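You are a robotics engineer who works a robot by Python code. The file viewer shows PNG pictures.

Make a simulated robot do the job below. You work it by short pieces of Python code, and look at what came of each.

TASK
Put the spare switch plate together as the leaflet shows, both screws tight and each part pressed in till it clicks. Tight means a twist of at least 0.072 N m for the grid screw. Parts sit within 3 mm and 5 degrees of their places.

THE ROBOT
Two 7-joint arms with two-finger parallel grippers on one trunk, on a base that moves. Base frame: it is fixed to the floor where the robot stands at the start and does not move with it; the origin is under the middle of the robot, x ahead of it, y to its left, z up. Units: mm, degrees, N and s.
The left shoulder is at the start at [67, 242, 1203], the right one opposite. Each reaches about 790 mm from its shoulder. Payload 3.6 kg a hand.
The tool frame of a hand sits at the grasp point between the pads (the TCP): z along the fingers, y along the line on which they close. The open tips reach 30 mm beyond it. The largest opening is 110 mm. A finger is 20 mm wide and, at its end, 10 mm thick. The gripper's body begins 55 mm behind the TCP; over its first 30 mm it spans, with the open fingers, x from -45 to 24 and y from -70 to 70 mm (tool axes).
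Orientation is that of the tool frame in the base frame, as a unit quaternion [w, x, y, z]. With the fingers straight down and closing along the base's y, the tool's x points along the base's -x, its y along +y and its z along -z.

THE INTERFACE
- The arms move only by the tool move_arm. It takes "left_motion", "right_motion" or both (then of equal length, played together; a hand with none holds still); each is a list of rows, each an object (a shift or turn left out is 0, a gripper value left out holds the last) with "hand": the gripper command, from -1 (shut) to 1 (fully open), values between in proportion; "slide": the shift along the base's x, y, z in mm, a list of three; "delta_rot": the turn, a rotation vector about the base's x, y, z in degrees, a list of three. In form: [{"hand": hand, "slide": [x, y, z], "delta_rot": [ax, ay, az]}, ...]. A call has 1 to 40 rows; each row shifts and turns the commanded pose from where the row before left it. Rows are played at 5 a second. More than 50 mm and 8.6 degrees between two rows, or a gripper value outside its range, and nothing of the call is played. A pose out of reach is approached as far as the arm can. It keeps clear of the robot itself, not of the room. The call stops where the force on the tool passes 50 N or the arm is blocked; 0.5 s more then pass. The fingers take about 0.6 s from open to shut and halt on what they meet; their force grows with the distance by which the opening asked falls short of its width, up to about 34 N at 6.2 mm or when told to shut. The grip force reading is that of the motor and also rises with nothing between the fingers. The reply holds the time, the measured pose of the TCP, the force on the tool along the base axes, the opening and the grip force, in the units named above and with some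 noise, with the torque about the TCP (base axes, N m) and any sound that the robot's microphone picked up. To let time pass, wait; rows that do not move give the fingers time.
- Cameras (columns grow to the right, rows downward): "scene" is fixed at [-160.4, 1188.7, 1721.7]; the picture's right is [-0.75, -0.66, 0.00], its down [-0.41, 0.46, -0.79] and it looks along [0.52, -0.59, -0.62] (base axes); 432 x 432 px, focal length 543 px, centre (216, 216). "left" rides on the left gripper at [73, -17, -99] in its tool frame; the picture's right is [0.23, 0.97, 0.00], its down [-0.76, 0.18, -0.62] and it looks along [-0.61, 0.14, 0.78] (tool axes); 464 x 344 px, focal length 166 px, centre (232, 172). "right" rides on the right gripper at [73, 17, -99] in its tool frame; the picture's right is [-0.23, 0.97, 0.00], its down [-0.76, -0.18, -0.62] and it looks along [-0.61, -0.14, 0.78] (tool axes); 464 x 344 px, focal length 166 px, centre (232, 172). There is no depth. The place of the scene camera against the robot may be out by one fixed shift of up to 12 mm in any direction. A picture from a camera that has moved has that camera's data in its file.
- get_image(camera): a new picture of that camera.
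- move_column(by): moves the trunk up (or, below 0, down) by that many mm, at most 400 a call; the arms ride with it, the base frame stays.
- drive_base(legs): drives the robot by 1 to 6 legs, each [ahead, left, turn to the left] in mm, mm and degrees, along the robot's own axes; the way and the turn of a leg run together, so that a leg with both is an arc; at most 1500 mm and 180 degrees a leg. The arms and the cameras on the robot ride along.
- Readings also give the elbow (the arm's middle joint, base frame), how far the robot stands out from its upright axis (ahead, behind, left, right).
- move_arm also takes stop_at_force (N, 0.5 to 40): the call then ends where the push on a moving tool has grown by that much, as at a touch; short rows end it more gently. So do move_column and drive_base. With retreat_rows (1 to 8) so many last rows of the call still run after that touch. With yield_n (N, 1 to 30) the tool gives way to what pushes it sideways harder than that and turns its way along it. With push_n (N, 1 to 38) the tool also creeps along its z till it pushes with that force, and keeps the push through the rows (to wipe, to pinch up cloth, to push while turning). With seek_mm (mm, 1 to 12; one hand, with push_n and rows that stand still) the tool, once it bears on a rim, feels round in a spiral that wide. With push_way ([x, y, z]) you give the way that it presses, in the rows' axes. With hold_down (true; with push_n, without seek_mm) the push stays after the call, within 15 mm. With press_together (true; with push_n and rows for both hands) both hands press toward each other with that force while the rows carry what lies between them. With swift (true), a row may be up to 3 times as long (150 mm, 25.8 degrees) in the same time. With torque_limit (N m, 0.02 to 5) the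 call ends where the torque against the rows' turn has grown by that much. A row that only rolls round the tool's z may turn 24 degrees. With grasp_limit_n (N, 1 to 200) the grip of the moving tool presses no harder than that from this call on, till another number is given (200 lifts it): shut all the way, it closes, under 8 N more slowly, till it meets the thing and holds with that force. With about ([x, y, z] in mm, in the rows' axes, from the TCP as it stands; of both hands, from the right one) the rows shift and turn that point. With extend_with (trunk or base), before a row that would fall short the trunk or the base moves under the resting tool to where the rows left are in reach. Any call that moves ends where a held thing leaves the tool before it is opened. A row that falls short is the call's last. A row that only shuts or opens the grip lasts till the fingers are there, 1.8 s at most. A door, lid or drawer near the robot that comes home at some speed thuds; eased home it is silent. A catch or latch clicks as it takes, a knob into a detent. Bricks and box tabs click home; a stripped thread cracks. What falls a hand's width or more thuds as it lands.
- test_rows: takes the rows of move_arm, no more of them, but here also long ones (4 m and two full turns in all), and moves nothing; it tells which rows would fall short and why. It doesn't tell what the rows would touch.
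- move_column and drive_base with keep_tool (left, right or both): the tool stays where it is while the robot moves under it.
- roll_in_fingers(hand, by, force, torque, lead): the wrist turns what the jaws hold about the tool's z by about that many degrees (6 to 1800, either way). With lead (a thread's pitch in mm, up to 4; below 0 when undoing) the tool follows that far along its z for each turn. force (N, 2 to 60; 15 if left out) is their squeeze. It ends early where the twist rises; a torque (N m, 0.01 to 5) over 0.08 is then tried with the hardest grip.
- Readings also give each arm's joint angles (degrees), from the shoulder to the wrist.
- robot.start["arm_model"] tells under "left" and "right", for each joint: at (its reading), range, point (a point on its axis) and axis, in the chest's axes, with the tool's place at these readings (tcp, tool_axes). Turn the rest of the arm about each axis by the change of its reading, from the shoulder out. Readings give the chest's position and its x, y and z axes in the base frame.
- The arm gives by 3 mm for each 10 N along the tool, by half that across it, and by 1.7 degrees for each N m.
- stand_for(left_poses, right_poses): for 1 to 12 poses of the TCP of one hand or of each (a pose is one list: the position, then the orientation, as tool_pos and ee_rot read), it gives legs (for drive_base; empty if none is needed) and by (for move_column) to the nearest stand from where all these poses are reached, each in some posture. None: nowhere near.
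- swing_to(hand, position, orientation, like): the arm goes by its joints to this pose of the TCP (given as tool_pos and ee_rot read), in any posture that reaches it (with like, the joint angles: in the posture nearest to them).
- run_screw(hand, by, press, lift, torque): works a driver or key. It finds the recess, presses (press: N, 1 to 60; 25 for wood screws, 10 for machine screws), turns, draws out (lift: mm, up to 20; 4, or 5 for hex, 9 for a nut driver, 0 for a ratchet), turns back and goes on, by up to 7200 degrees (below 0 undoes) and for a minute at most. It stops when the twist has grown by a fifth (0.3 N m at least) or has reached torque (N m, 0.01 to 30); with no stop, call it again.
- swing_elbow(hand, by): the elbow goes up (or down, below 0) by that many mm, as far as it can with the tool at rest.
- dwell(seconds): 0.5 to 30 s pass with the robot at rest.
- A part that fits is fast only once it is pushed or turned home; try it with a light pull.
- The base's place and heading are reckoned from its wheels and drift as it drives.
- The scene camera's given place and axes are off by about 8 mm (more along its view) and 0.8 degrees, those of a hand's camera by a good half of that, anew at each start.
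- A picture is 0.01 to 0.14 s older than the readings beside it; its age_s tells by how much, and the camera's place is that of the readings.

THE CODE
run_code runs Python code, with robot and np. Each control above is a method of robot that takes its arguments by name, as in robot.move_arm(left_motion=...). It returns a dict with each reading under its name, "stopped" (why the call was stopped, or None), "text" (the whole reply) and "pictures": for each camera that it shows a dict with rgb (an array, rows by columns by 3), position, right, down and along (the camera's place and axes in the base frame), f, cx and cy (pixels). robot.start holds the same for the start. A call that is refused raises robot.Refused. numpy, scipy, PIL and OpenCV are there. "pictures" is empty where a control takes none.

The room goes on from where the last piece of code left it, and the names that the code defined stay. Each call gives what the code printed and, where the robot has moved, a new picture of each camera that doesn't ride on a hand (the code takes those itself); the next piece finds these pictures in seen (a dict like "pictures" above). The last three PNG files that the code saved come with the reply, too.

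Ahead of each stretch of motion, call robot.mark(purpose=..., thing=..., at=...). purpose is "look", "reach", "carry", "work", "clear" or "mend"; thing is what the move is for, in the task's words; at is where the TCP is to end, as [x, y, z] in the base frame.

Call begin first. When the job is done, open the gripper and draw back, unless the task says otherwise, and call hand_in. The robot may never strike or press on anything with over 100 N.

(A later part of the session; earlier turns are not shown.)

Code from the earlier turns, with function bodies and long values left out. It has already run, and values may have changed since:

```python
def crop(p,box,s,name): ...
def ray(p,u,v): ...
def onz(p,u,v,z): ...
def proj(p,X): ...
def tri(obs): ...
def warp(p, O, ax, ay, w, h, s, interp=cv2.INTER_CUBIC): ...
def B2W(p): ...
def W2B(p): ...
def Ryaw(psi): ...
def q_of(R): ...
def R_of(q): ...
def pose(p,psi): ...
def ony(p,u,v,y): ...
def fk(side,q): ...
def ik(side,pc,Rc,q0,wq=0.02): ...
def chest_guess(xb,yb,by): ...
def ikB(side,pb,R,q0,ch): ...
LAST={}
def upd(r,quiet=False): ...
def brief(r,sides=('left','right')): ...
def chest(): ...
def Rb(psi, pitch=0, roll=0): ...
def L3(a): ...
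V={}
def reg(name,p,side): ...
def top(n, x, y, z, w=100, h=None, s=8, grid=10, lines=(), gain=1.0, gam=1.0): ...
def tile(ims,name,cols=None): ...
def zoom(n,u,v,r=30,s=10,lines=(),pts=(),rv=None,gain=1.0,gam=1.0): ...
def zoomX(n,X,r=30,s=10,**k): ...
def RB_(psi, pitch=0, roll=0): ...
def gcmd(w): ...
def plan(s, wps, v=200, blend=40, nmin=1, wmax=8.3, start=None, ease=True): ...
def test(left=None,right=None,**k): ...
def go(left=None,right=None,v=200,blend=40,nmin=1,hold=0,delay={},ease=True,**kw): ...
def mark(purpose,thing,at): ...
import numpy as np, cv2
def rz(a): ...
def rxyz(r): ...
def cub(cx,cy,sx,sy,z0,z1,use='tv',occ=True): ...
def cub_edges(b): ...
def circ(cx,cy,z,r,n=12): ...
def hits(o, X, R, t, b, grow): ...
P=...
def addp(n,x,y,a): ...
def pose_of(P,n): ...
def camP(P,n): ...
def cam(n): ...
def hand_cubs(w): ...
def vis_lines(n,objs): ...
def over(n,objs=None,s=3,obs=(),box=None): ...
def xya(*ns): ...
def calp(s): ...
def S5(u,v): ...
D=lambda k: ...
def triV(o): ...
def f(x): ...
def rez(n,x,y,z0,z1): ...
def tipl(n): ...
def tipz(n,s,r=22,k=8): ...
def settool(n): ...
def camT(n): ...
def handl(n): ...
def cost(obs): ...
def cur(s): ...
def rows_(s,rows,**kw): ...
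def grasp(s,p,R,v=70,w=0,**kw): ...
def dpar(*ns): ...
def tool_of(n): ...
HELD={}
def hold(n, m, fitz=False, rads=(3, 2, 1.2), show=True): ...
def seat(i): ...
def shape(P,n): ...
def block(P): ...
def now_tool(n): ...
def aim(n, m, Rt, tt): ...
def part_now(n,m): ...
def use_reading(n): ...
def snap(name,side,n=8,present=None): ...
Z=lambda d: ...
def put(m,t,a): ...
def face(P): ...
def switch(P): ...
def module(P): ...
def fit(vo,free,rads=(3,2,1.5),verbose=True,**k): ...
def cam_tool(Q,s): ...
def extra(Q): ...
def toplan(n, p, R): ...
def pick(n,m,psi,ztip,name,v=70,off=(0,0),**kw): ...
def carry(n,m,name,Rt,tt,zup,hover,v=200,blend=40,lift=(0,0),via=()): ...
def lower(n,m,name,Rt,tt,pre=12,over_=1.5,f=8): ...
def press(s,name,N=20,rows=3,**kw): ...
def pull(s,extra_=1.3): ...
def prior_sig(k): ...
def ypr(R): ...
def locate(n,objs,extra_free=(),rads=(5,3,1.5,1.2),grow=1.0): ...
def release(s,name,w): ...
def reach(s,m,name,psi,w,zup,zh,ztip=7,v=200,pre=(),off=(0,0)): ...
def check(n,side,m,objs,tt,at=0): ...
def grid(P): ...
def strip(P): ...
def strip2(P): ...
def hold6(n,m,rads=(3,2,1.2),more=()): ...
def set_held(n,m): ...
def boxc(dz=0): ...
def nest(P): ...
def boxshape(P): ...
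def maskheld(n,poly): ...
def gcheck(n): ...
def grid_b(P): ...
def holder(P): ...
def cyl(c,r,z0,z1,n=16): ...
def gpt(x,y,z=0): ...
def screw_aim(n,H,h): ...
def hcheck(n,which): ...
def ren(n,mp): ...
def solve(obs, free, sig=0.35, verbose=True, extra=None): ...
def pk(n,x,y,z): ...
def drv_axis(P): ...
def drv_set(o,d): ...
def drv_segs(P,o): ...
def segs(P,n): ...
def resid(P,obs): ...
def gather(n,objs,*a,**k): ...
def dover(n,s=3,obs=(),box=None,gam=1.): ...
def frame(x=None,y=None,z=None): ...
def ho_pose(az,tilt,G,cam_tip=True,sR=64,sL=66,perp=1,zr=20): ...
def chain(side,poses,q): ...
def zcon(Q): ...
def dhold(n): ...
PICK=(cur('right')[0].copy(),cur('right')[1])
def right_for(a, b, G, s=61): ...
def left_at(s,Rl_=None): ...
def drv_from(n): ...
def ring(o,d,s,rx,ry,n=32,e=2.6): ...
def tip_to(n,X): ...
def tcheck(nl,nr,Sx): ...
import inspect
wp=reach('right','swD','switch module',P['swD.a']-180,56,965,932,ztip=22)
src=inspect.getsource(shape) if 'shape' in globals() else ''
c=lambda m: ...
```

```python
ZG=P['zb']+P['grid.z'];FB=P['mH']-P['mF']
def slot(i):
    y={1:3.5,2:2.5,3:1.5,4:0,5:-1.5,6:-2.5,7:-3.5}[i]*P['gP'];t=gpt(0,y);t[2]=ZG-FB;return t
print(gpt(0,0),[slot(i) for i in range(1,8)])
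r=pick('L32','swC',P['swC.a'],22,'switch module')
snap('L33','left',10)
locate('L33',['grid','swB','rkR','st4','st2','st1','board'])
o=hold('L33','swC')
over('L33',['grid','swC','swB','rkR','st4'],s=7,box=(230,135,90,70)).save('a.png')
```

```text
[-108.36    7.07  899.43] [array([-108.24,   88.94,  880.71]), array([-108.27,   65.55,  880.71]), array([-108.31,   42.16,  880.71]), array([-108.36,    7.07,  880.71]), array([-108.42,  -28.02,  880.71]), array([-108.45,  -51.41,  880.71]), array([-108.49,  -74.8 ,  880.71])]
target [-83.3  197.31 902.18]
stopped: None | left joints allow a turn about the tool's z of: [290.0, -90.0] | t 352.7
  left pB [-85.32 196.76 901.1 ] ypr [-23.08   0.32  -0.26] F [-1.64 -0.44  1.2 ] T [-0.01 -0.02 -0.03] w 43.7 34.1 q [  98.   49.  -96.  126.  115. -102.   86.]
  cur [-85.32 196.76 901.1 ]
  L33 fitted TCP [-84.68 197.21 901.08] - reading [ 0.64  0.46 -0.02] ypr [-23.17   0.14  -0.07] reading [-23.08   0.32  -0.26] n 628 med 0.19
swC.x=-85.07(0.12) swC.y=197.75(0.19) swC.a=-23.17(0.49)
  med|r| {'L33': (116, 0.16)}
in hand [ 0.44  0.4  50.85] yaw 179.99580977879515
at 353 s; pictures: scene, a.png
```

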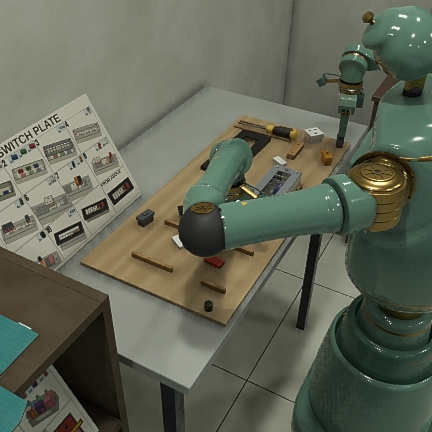

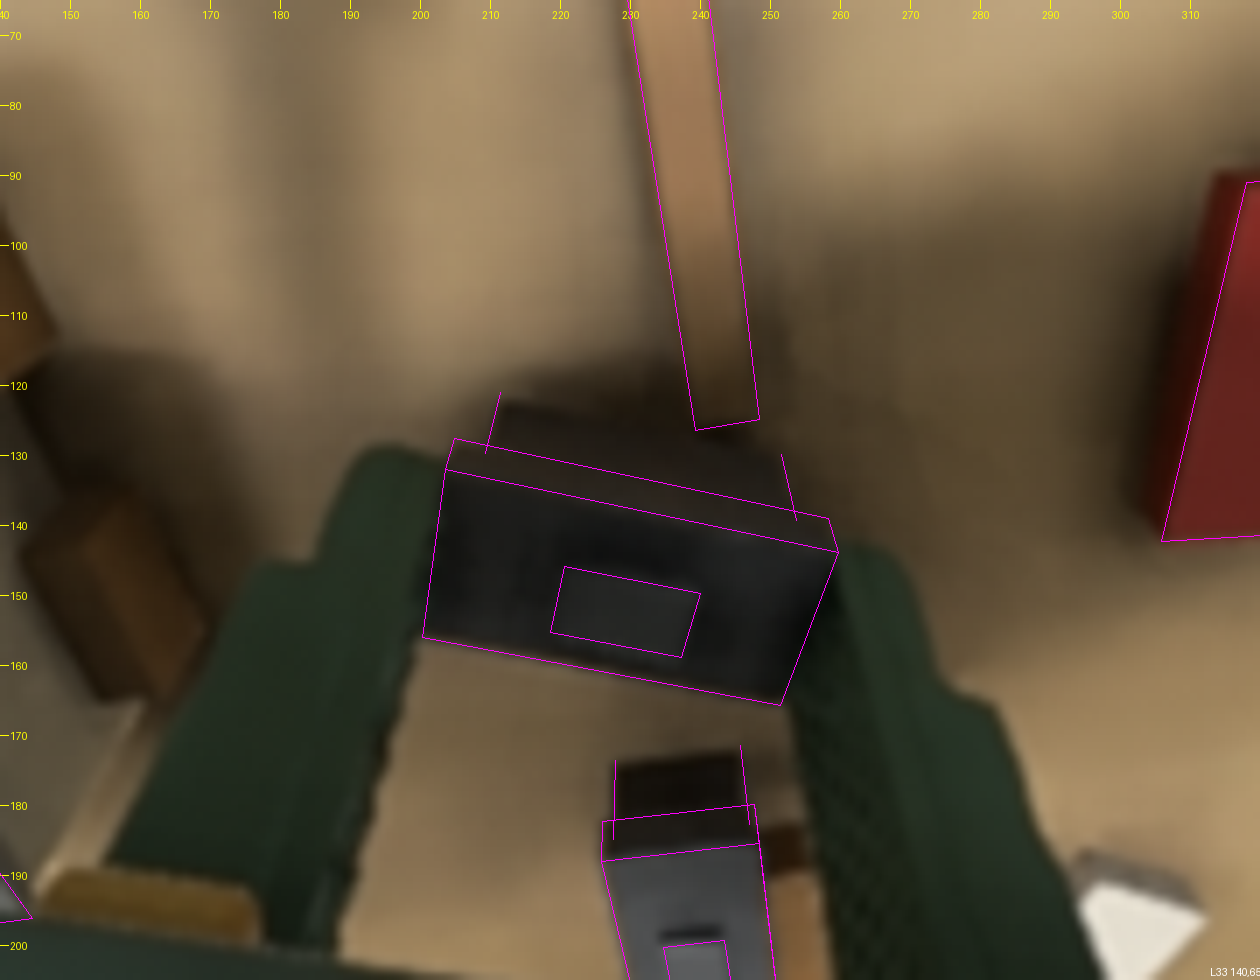

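```python
RT=rz(-90+P['grid.a'])
r=carry('L33','swC','switch module',RT,slot(3),972,FB+4,v=180,blend=25)
o=check('L34','left','swC',['grid'],slot(3),at=-90+P['grid.a'])
over('L34',['grid','swC'],s=6,box=(230,120,120,90)).save('a.png')
```

```text
stopped: None | left joints allow a turn about the tool's z of: [250.0, -190.0] | t 355.9
  left pB [-107.6    41.47  956.7 ] ypr [-89.61   0.34  -0.12] F [ 0.41  0.01 -1.4 ] T [0.02 0.01 0.  ] w 43.7 34.0 q [  98.   19.  -86.  117.  128. -116.   47.]
  L34 fitted TCP [-108.39   40.99  956.19] - reading [-0.79 -0.48 -0.51] ypr [-89.57   0.26  -0.31] reading [-89.61   0.34  -0.12] n 323 med 0.21
  part - place [ 0.04 -0.5  24.62] yaw 0.52
at 356 s; pictures: scene, a.png
```

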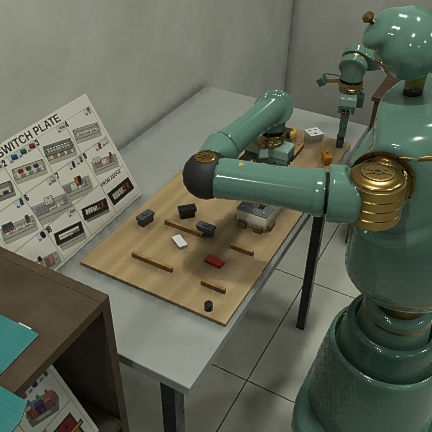

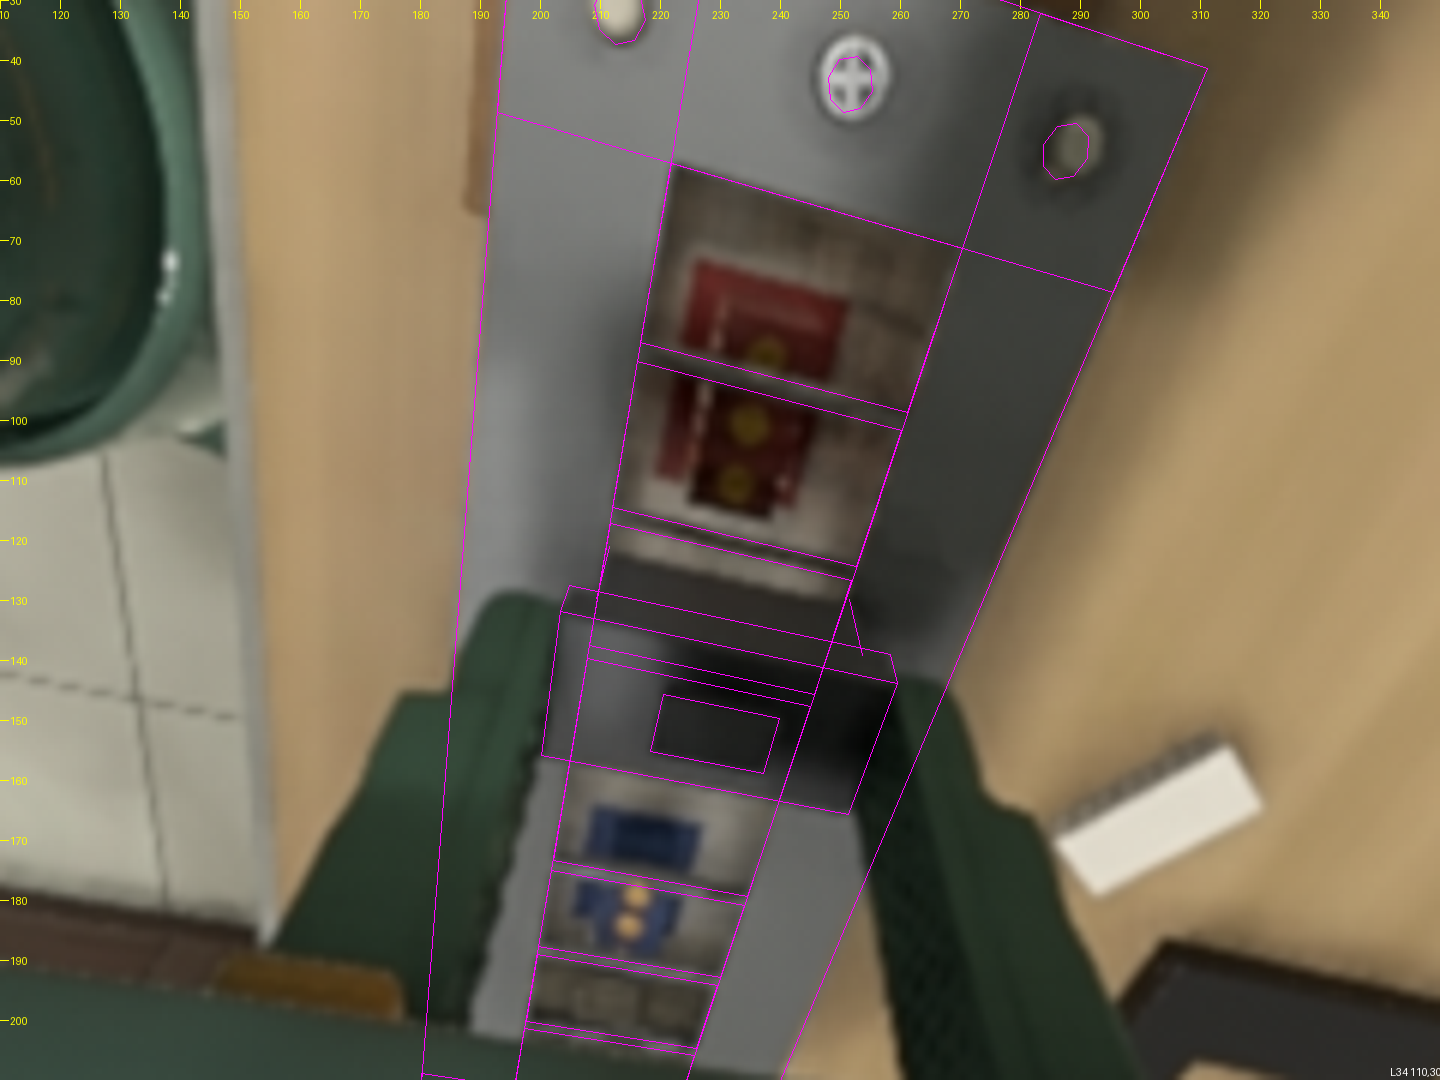

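```python
e=lower('L34','swC','switch module',RT,slot(3),pre=FB+1.5)
```

```text
stopped: stopped in row 4 (left hand): the force on the tool changed by as much as was asked; the commanded pose now lies on the row's line, as far along as the tool got | left joints allow a turn about the tool's z of: [250.0, -190.0] / stopped in row 4 (left hand): the force on the tool changed by as much as was asked; the commanded pose now lies on the row's line, as far along as the tool got | t 357.3
  left pB [-107.29   41.5   947.7 ] ypr [-90.12   0.25  -0.05] F [-0.22 -0.05 -0.2 ] T [-0.   -0.02 -0.01] w 43.7 34.1 q [  97.   20.  -86.  118.  126. -115.   46.]
  part - place [ 0.42 -0.55 15.62]
at 357 s; pictures: scene
```

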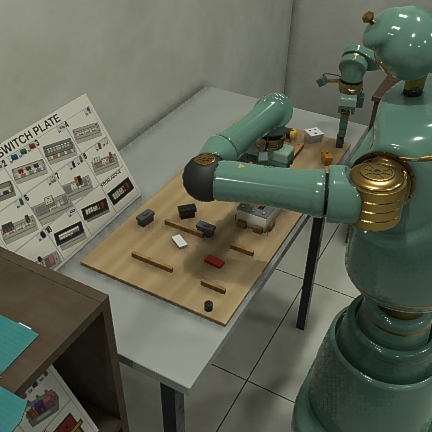

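```python
o=check('L35','left','swC',['grid'],slot(3),at=-90+P['grid.a'])
tile([zoom('L35',230,138,42,11,rv=34,gam=.55),zoom('L35',230,138,42,11,rv=34,gam=.55,lines=vis_lines('L35',['grid','swC'])),zoom('L34',230,138,42,11,rv=34,gam=.55),zoom('L33',230,138,42,11,rv=34,gam=.55)],'a.png',2)
```

```text
L35 fitted TCP [-108.77   42.02  949.05] - reading [-1.49  0.52  1.35] ypr [-90.01   0.29  -0.24] reading [-90.12   0.25  -0.05] n 358 med 0.18
  part - place [-0.28  0.57 17.48] yaw 0.09
at 357 s; pictures: a.png
```

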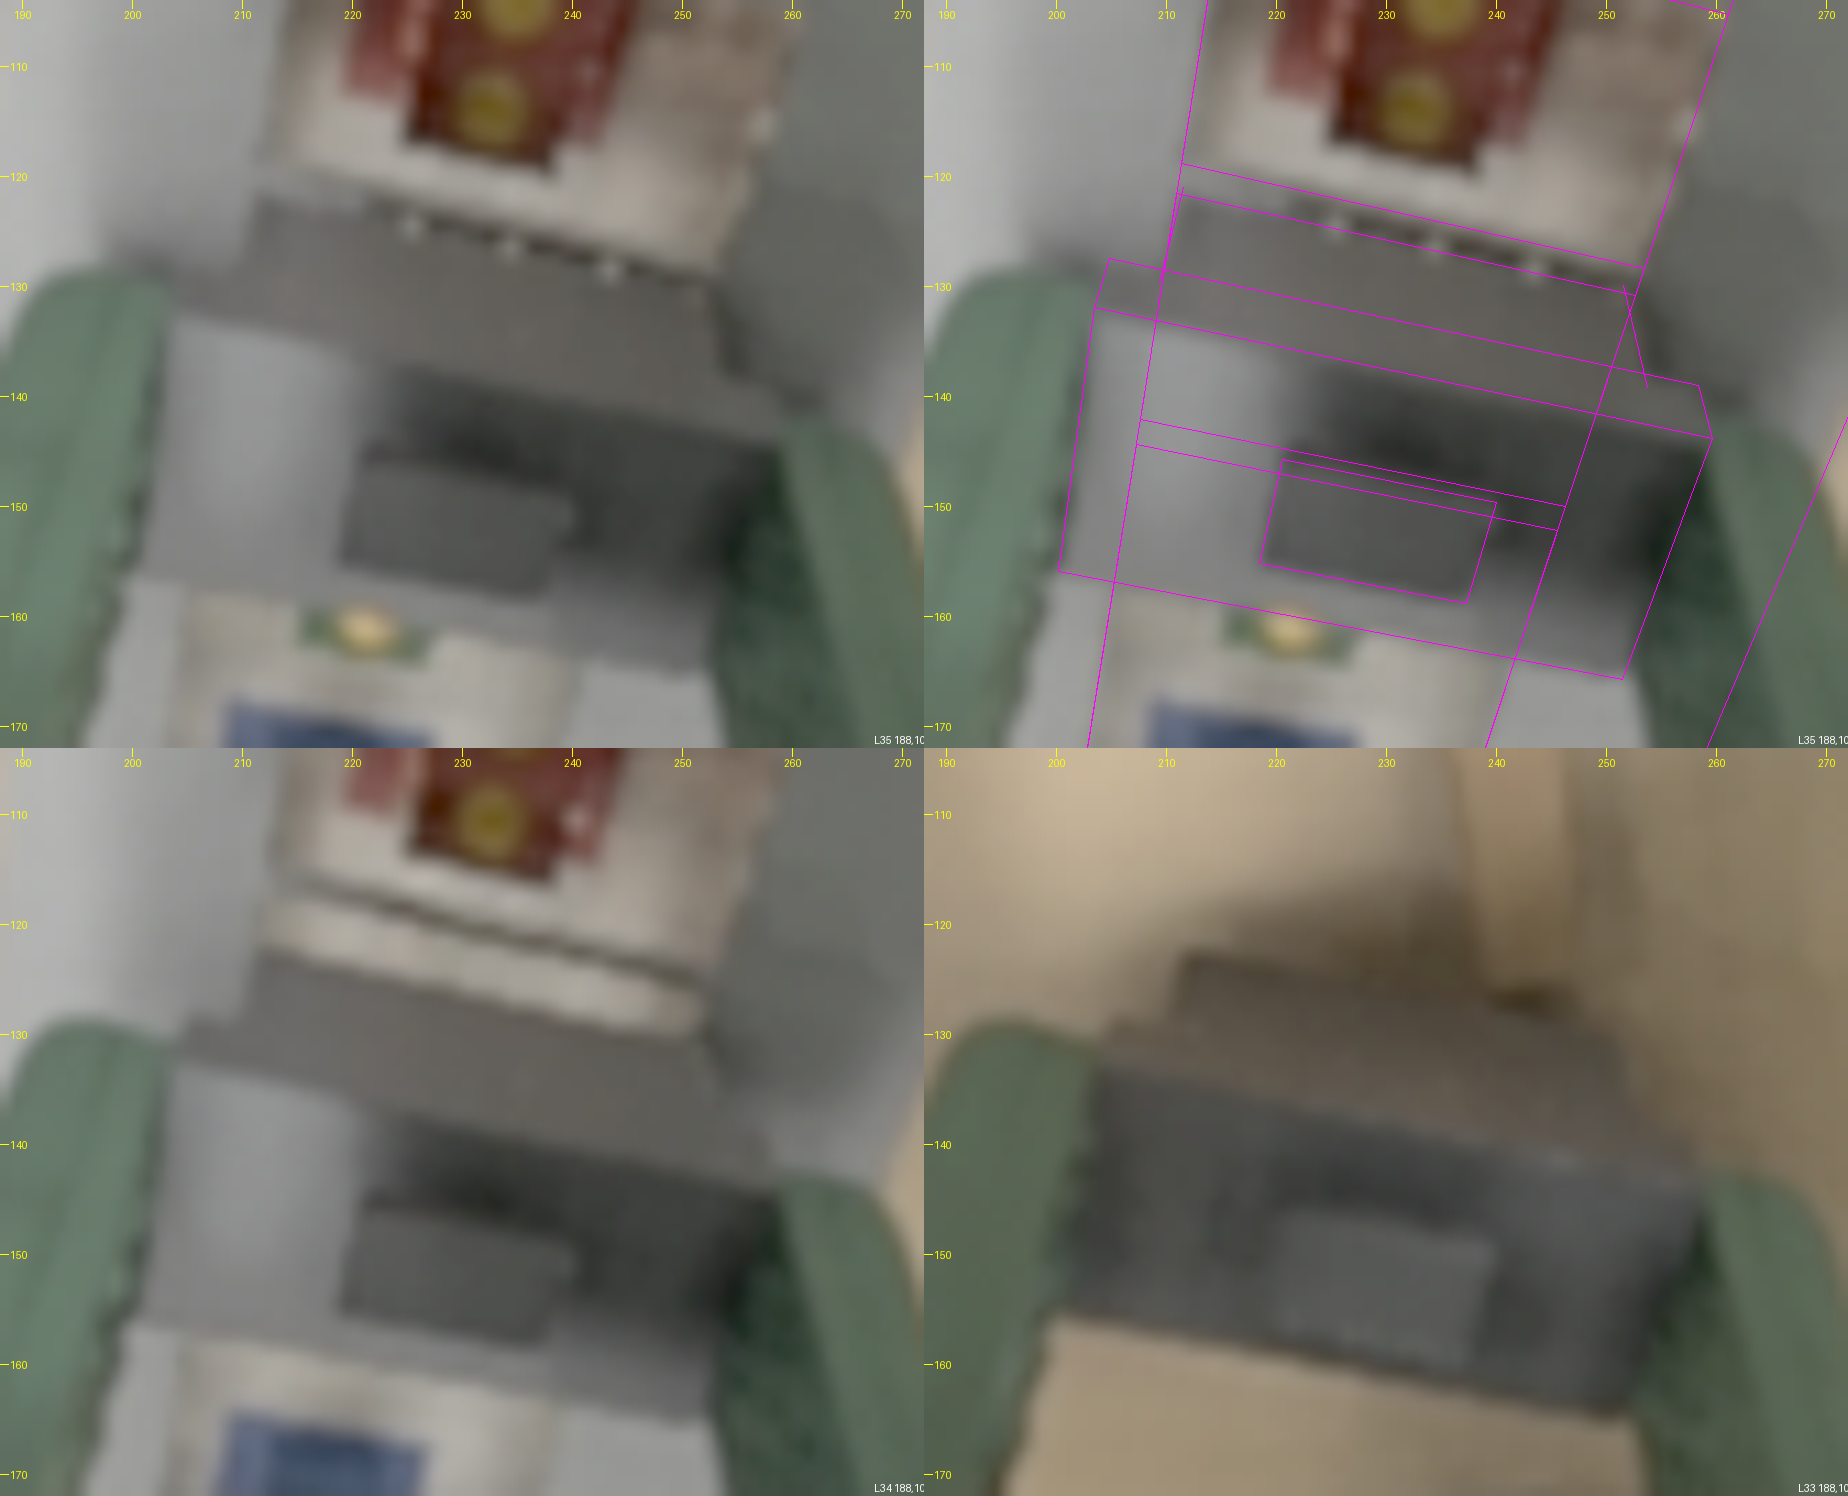

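```python
r=press('left','switch module',20,rows=2,seek_mm=2)
print('part - place',part_now('L35','swC')-slot(3))
o=check('L36','left','swC',['grid'],slot(3),at=-90+P['grid.a'])
tile([zoom('L36',230,138,42,11,rv=34,gam=.55),zoom('L36',230,138,42,11,rv=34,gam=.55,lines=vis_lines('L36',['grid','swC']))],'a.png',2)
```

```text
stopped: stopped in row 2 (left hand): it sank and bears again, or is held from two sides; the commanded pose is now the measured one | left joints allow a turn about the tool's z of: [240.0, -190.0] / the left tool went since the first touch: [0.4, -0.3, -16.5] / heard: snap / stopped in row 2 (left hand): it sank and bears again, or is held from two sides; the commanded pose is now the measured one | t 360.8
  left pB [-108.1    41.99  932.4 ] ypr [-90.12   0.25  -0.05] F [1.11 0.36 1.8 ] T [ 0.    0.05 -0.02] w 43.7 33.5 q [  95.   20.  -88.  117.  123. -114.   45.]
  cur [-108.1    41.99  932.4 ]
part - place [-1.09  1.06  2.18]
  L36 fitted TCP [-108.62   42.    932.53] - reading [-0.53  0.01  0.13] ypr [-89.8    0.22  -0.15] reading [-90.12   0.25  -0.05] n 344 med 0.25
  part - place [-0.05  0.48  0.97] yaw 0.3
at 361 s; pictures: scene, a.png
```

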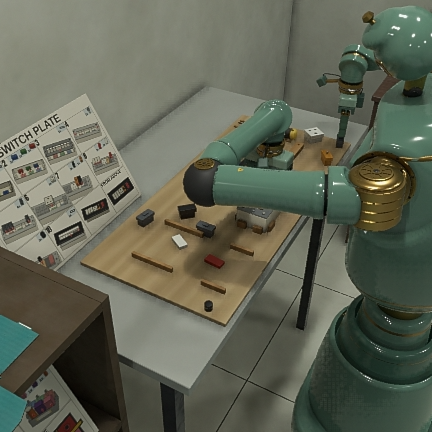

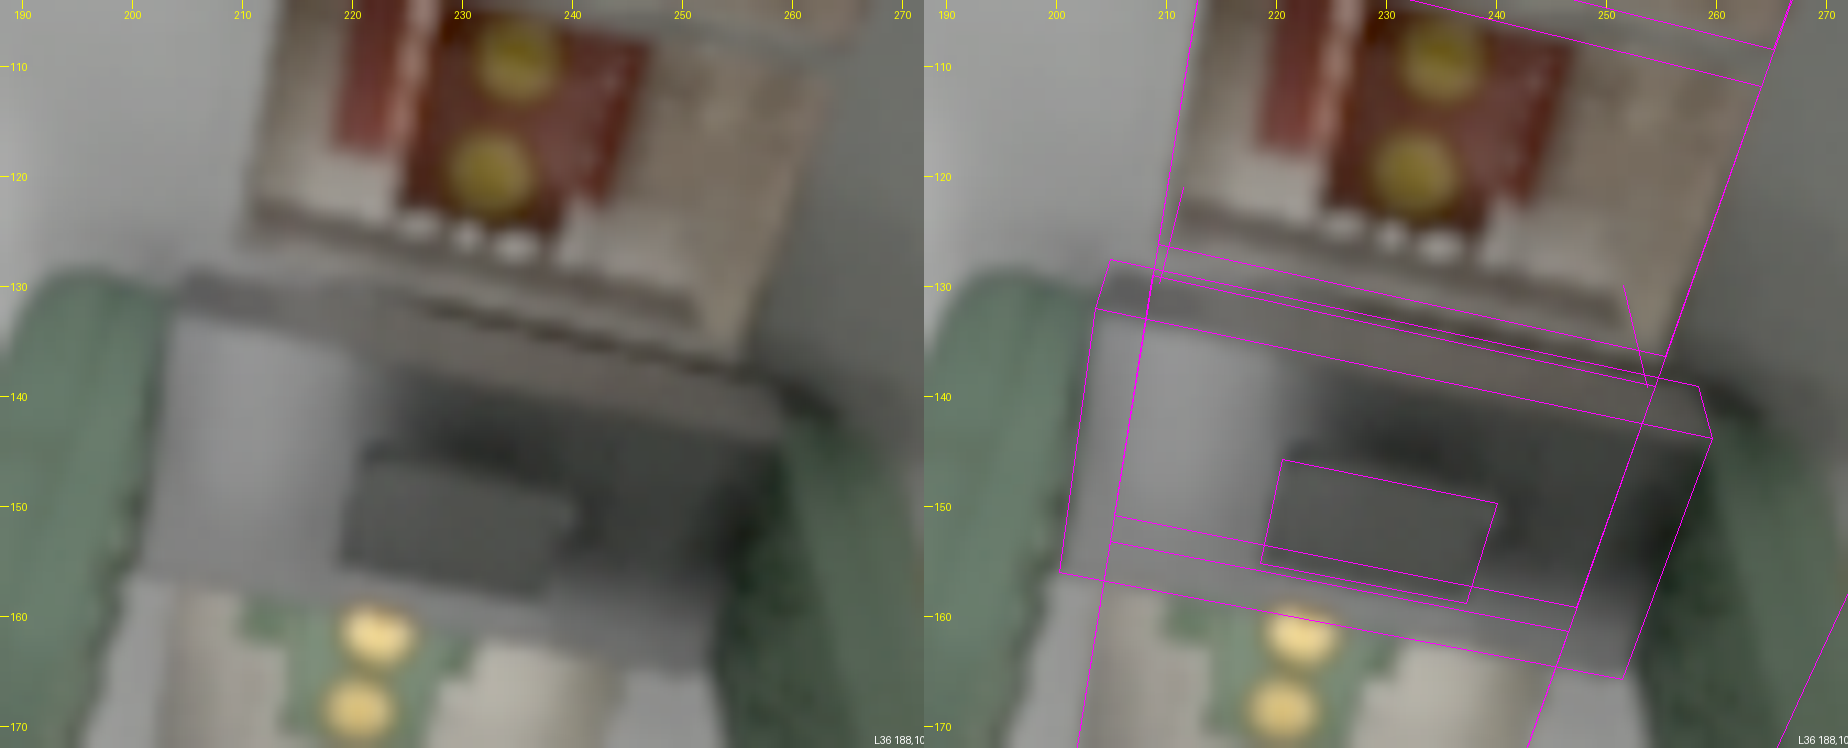

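```python
r=pull('left',1.3)
snap('L37','left',6);locate('L37',['grid']);tp,tR=tool_of('L37');set_held('L37','swC');print('part - place',pose_of(P,'swC')[1]-slot(3))
```

```text
stopped: None | left joints allow a turn about the tool's z of: [240.0, -190.0] | t 361.8
  left pB [-108.67   41.3   933.1 ] ypr [-90.03   0.07   0.09] F [ 0.22 -1.28 -2.9 ] T [-0.03 -0.04  0.01] w 43.7 33.6 q [  95.   20.  -87.  118.  123. -114.   45.]
  cur [-108.67   41.3   933.1 ]
  pull: rose 0.7 mean force [0.87, -1.68, -3.26]
  L37 fitted TCP [-108.73   42.03  932.56] - reading [-0.07  0.73 -0.54] ypr [-89.82   0.19  -0.03] reading [-90.03   0.07   0.09] n 347 med 0.23
part - place [-0.05  0.48  0.99]
at 362 s; pictures: scene
```

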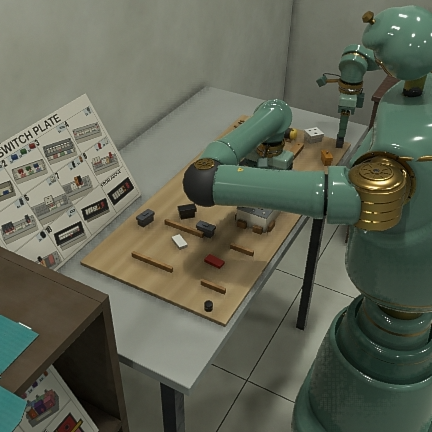

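```python
FB=17.75
put('swC',slot(3),-90+P['grid.a'])
release('left','switch module',54)
wp=reach('left','swB','switch module',P['swB.a']-180,56,960,930,ztip=22)
r=go(left=wp,v=200,blend=20,hold=1)
snap('L38','left',8)
o=locate('L38',['swB','blk','rk1','rkR','st1','st2','st3','st4','board','rk2'])
o=fit({'L38':['swB']},xya('swB'),rads=(3,2,1.2))
over('L38',['swB','blk','rk1','rkR','st1','st2','st3','st4','board','rk2','grid','swC'],s=4,box=(232,120,200,120)).save('a.png')
```

```text
stopped: None | left joints allow a turn about the tool's z of: [240.0, -190.0] | t 362.4
  left pB [-107.6   42.8  933.8] ypr [-89.86   0.     0.  ] F [0.48 0.3  0.8 ] T [0.   0.01 0.01] w 53.7 0.1 q [  95.   20.  -87.  118.  123. -114.   45.]
  cur [-107.6   42.8  933.8]
[8] every row is in reach
stopped: None | left joints allow a turn about the tool's z of: [210.0, -190.0] | t 364.4
  left pB [-21.33 196.45 931.7 ] ypr [-91.49   0.02  -0.16] F [-0.62 -0.47  0.8 ] T [-0.01  0.02  0.03] w 54.9 0.0 q [  89.   44.  -79.  112.  123. -118.   15.]
  L38 fitted TCP [-21.01 197.56 930.44] - reading [ 0.32  1.11 -1.26] ypr [-91.58   0.14  -0.16] reading [-91.49   0.02  -0.16] n 604 med 0.14
swB.x=-21.32(0.16) swB.y=196.94(0.09) swB.a=89.10(0.42)
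  med|r| {'L38': (143, 0.09)}
at 364 s; pictures: scene, a.png
```

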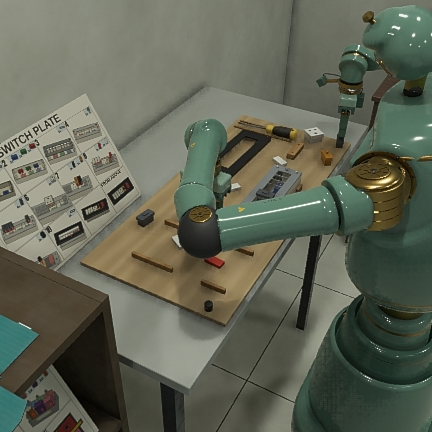

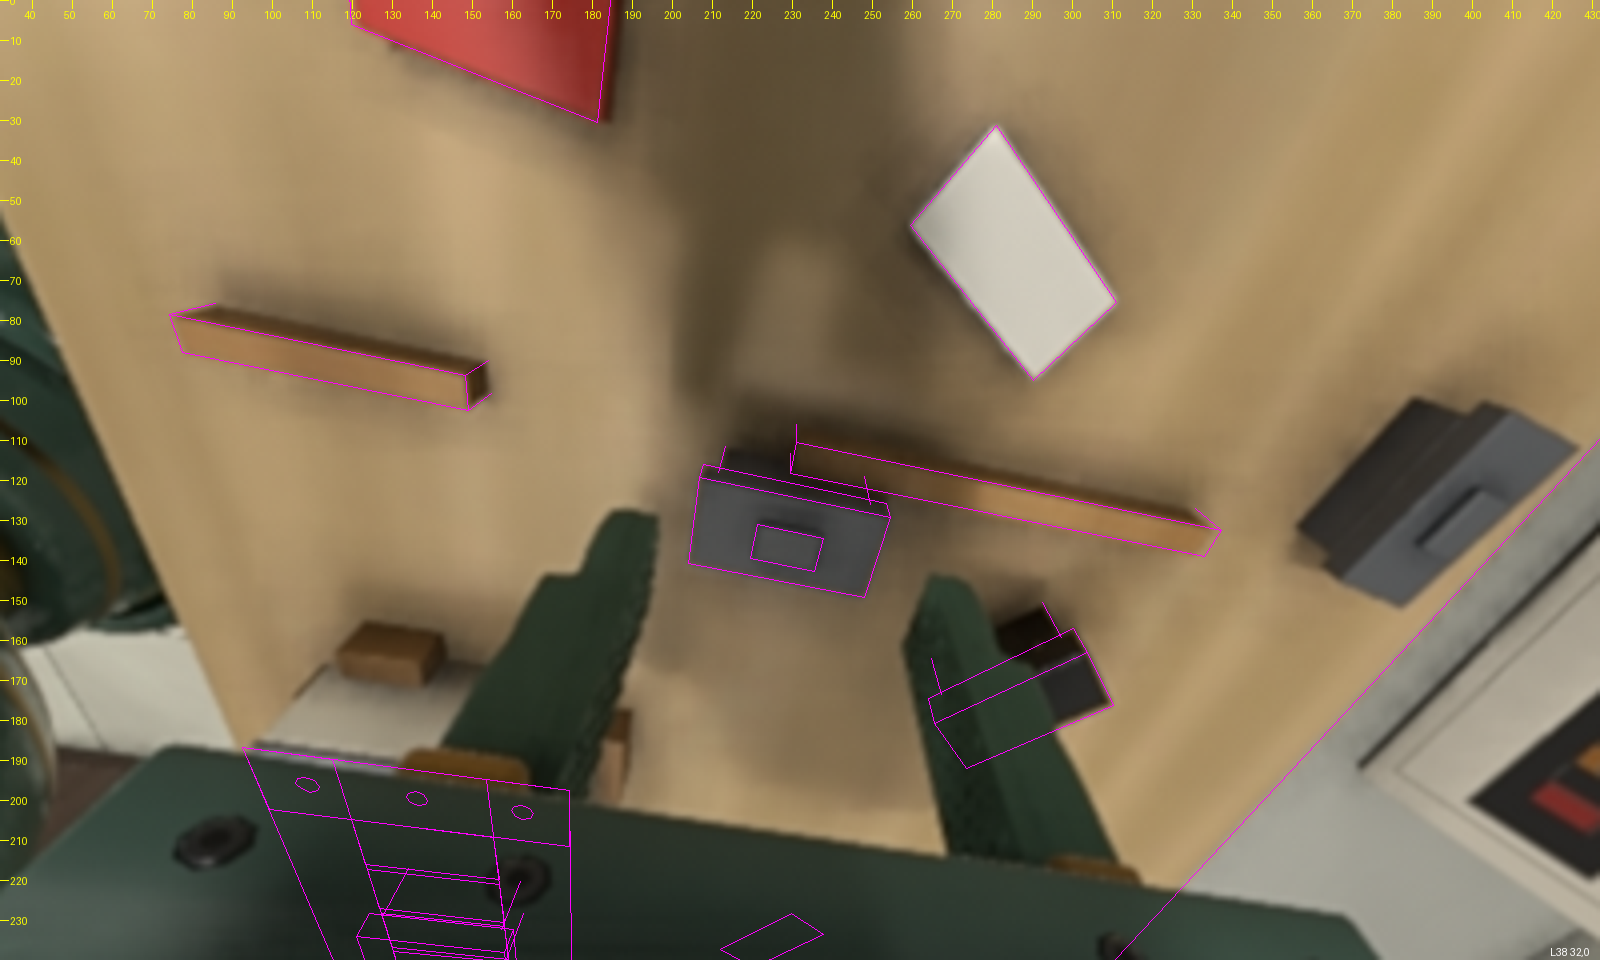

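```python
r=pick('L38','swB',P['swB.a']-180,22,'switch module')
snap('L39','left',8)
locate('L39',['blk','rk1','st3','st4','board','swA'])
P['swB.a']-=180
o=hold('L39','swB')
print(LAST['left_width'])
assert 42.5<LAST['left_width']<45 and np.abs(HELD['swB'][1][:2]).max()<2
r=carry('L39','swB','switch module',RT,slot(2),968,FB+3,v=180,blend=20)
o=check('L40','left','swB',['grid'],slot(2),at=-90+P['grid.a'])
tile([over('L39',['swB','st3'],s=8,box=(230,130,55,50)),over('L40',['grid','swB','swC'],s=8,box=(230,130,55,50))],'a.png',2)
```

```text
target [-21.64 195.83 903.49]
stopped: None | left joints allow a turn about the tool's z of: [210.0, -170.0] | t 366.6
  left pB [-20.04 194.92 902.  ] ypr [-91.33  -0.14  -0.18] F [-0.11 -0.49 -0.8 ] T [-0.01  0.02  0.01] w 43.7 34.0 q [  84.   44.  -78.  111.  118. -116.   14.]
  cur [-20.04 194.92 902.  ]
  L39 fitted TCP [-20.87 196.28 902.06] - reading [-0.82  1.37  0.06] ypr [-91.21  -0.16  -0.15] reading [-91.33  -0.14  -0.18] n 636 med 0.18
swB.x=-20.52(0.25) swB.y=196.32(0.10) swB.a=-90.91(0.46)
  med|r| {'L39': (141, 0.17)}
in hand [ 0.2   0.48 51.83] yaw 179.6993620210435
43.7
stopped: None | left joints allow a turn about the tool's z of: [250.0, -190.0] | t 368.7
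  left pB [-108.58   65.93  954.4 ] ypr [-89.94   0.05   0.25] F [ 0.02  0.1  -0.2 ] T [-0.   -0.01  0.01] w 43.7 33.8 q [  99.   24.  -87.  121.  127. -114.   45.]
  L40 fitted TCP [-109.71   65.2   954.33] - reading [-1.13 -0.73 -0.07] ypr [-89.82   0.06   0.05] reading [-89.94   0.05   0.25] n 234 med 0.17
  part - place [-0.91 -0.1  20.82] yaw 0.57
at 369 s; pictures: scene, a.png
```

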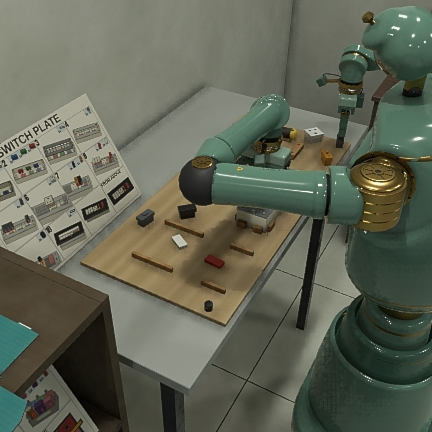

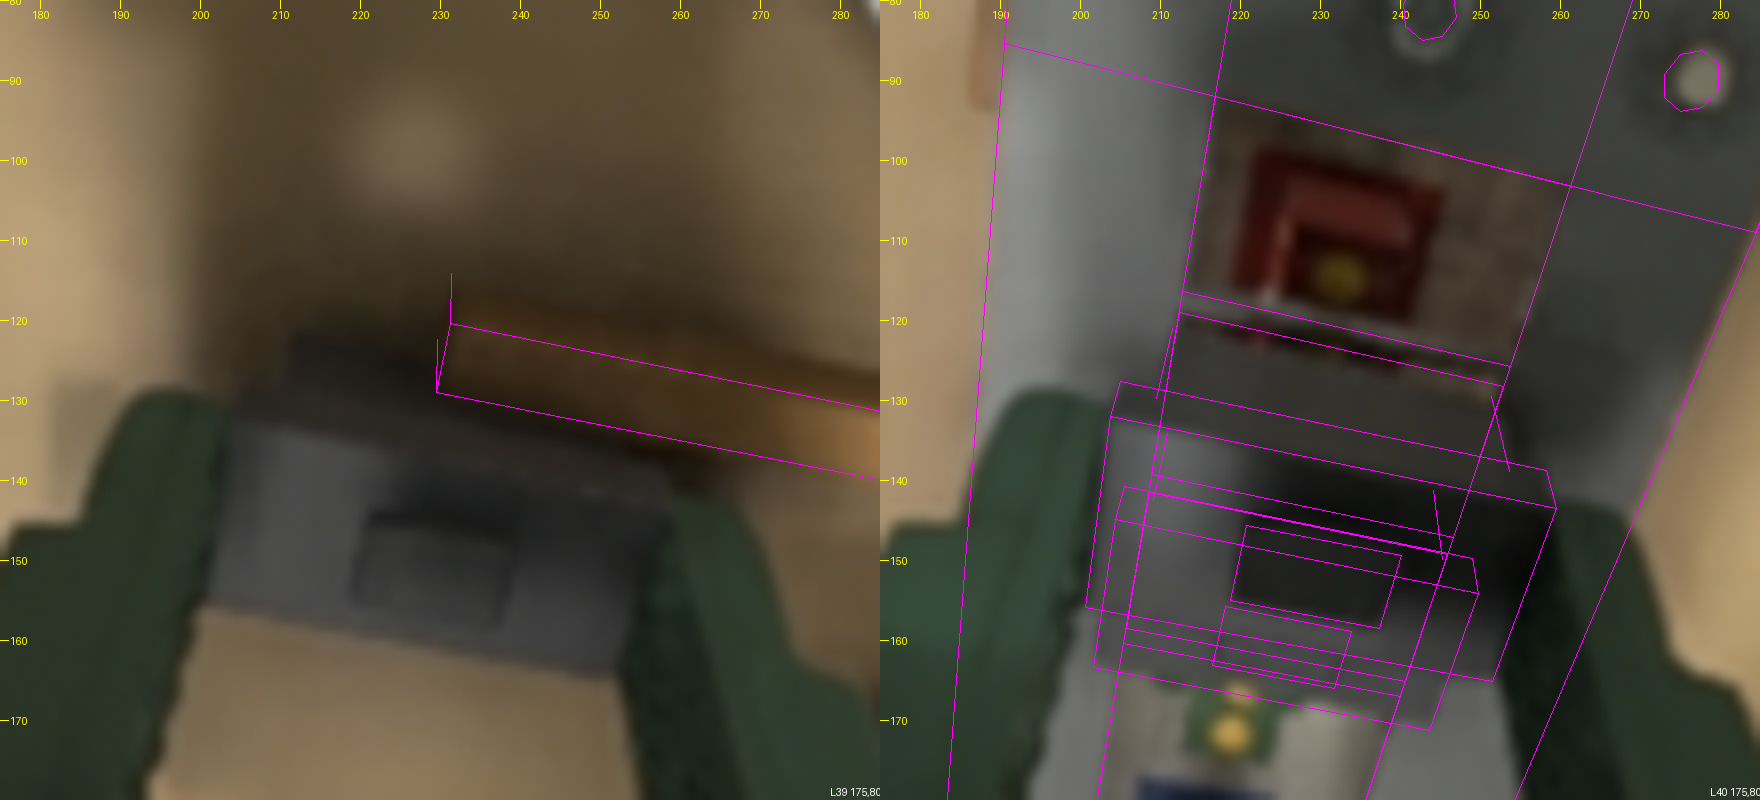

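```python
def seat(n,m,name,Rt,tt,pre,deep=6,N=20,over_=1.0):
    s=V[n]['side'];e=lower(n,m,name,Rt,tt,pre=pre,over_=over_);txt=LAST['text']
    if 'snap' not in txt and 'click' not in txt:
        r=press(s,name,N,rows=2,seek_mm=2) if e[2]>deep else press(s,name,N,rows=3)
        txt=r['text']
    print('  part - place',part_now(n,m)-tt)
    return 'snap' in txt or 'click' in txt
ok=seat('L40','swB','switch module',RT,slot(2),FB+1);print(ok)
o=check('L41','left','swB',['grid'],slot(2),at=-90+P['grid.a'])
over('L41',['grid','swB','swC'],s=8,box=(230,130,55,50)).save('a.png')
```

```text
stopped: None | left joints allow a turn about the tool's z of: [240.0, -190.0] | t 370.4
  left pB [-107.53   65.17  933.1 ] ypr [-90.44  -0.29  -0.36] F [-0.07 -0.29  0.7 ] T [-0.04  0.01  0.04] w 43.7 34.5 q [  94.   24.  -86.  120.  124. -115.   44.]
  part - place [-0.4  -1.17 -0.48]
stopped: None | left joints allow a turn about the tool's z of: [240.0, -190.0] / heard: snap | t 371.2
  left pB [-108.02   64.36  932.1 ] ypr [-90.44  -0.21  -0.27] F [ 0.77  0.23 21.3 ] T [ 0.13  0.05 -0.02] w 43.7 33.7 q [  94.   24.  -86.  120.  123. -115.   44.]
  cur [-108.02   64.36  932.1 ]
  part - place [-0.82 -1.91 -1.48]
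True
  L41 fitted TCP [-108.6    65.21  932.18] - reading [-0.58  0.85  0.08] ypr [-90.3   -0.03  -0.2 ] reading [-90.44  -0.21  -0.27] n 209 med 0.22
  part - place [-0.03 -0.18 -1.33] yaw 0.08
at 371 s; pictures: scene, a.png
```

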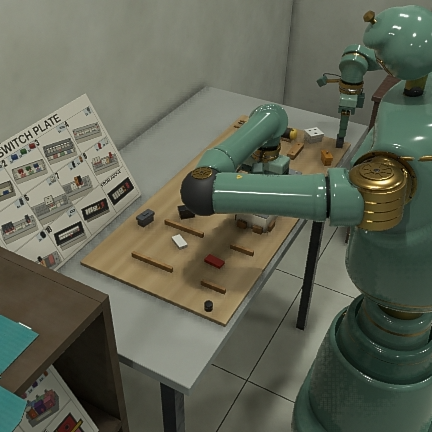

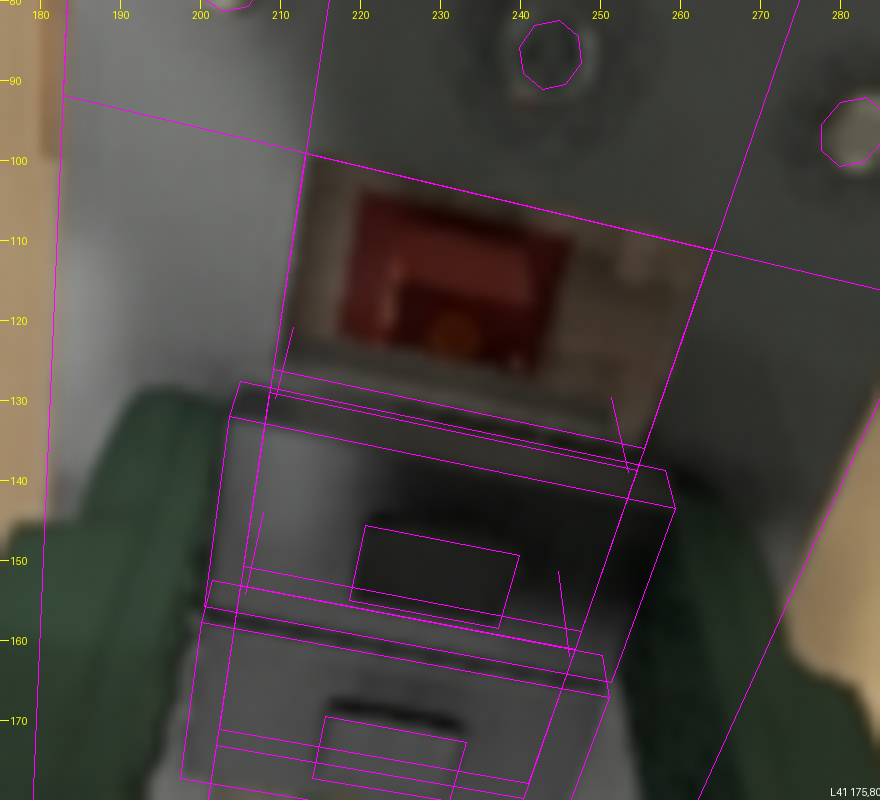

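```python
def tug(s,n,m,tt,refs,extra_=1.3):
    z0=None;r=pull(s,extra_);F=r[s+'_mean force'][2]
    snap(n,s,6);locate(n,refs);set_held(n,m);e=pose_of(P,m)[1]-tt;print('  part - place',e);return F,e
F,e=tug('left','L42','swB',slot(2),['grid'])
if F<-1.5 and e[2]<1.2:
    put('swB',slot(2),-90+P['grid.a'])
    release('left','switch module',54)
    wp=reach('left','swA','switch module',P['swA.a'],56,960,930,ztip=22)
    wp2=reach('left','swA','switch module',P['swA.a']-180,56,960,930,ztip=22)
```

```text
stopped: None | left joints allow a turn about the tool's z of: [240.0, -190.0] | t 372.3
  left pB [-107.57   64.56  931.6 ] ypr [-90.44   0.13  -0.39] F [-0.43 -0.52 -2.7 ] T [0.09 0.07 0.07] w 43.7 33.9 q [  94.   24.  -87.  120.  124. -115.   44.]
  cur [-107.57   64.56  931.6 ]
  pull: rose -0.5 mean force [-0.62, -0.28, -2.66]
  L42 fitted TCP [-108.43   65.1   932.01] - reading [-0.86  0.54  0.41] ypr [-90.32   0.11  -0.47] reading [-90.44   0.13  -0.39] n 214 med 0.22
  part - place [-0.1  -0.15 -1.5 ]
stopped: None | left joints allow a turn about the tool's z of: [240.0, -190.0] | t 373.0
  left pB [-106.27   65.28  933.1 ] ypr [-90.76  -0.05  -0.25] F [ 0.53 -1.25  0.1 ] T [ 0.03 -0.03  0.02] w 53.8 0.0 q [  94.   24.  -86.  120.  124. -115.   43.]
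  cur [-106.27   65.28  933.1 ]
[13] every row is in reach
[16] every row is in reach
at 373 s; pictures: scene
```

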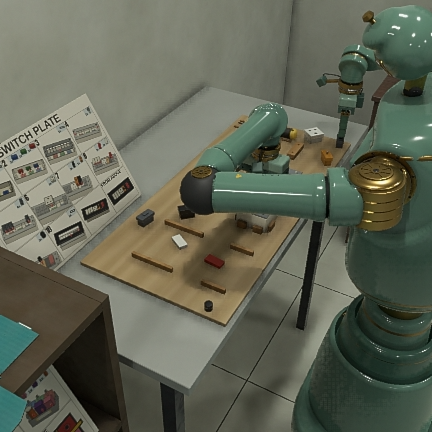

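```python
r=go(left=wp,v=220,blend=22,hold=1)
snap('L43','left',8)
o=locate('L43',['swA','blk','rk1','st1','st3','board'])
o=fit({'L43':['swA']},xya('swA'),rads=(3,2,1.2))
over('L43',['swA','blk','rk1','st1','st3','board'],s=4,box=(232,120,200,120)).save('a.png')
```

```text
stopped: None | left joints allow a turn about the tool's z of: [250.0, -130.0] | t 376.3
  left pB [128.49 233.15 930.3 ] ypr [-9.78 -0.23  0.11] F [-0.27  0.17 -0.2 ] T [-0.01 -0.01 -0.02] w 55.5 0.0 q [  99.   31.  -90.   68.  123. -107.   62.]
  L43 fitted TCP [129.54 233.63 929.5 ] - reading [ 1.05  0.48 -0.8 ] ypr [-9.85 -0.15  0.02] reading [-9.78 -0.23  0.11] n 427 med 0.15
swA.x=131.56(0.12) swA.y=233.47(0.12) swA.a=-9.84(0.49)
  med|r| {'L43': (119, 0.13)}
at 376 s; pictures: scene, a.png
```

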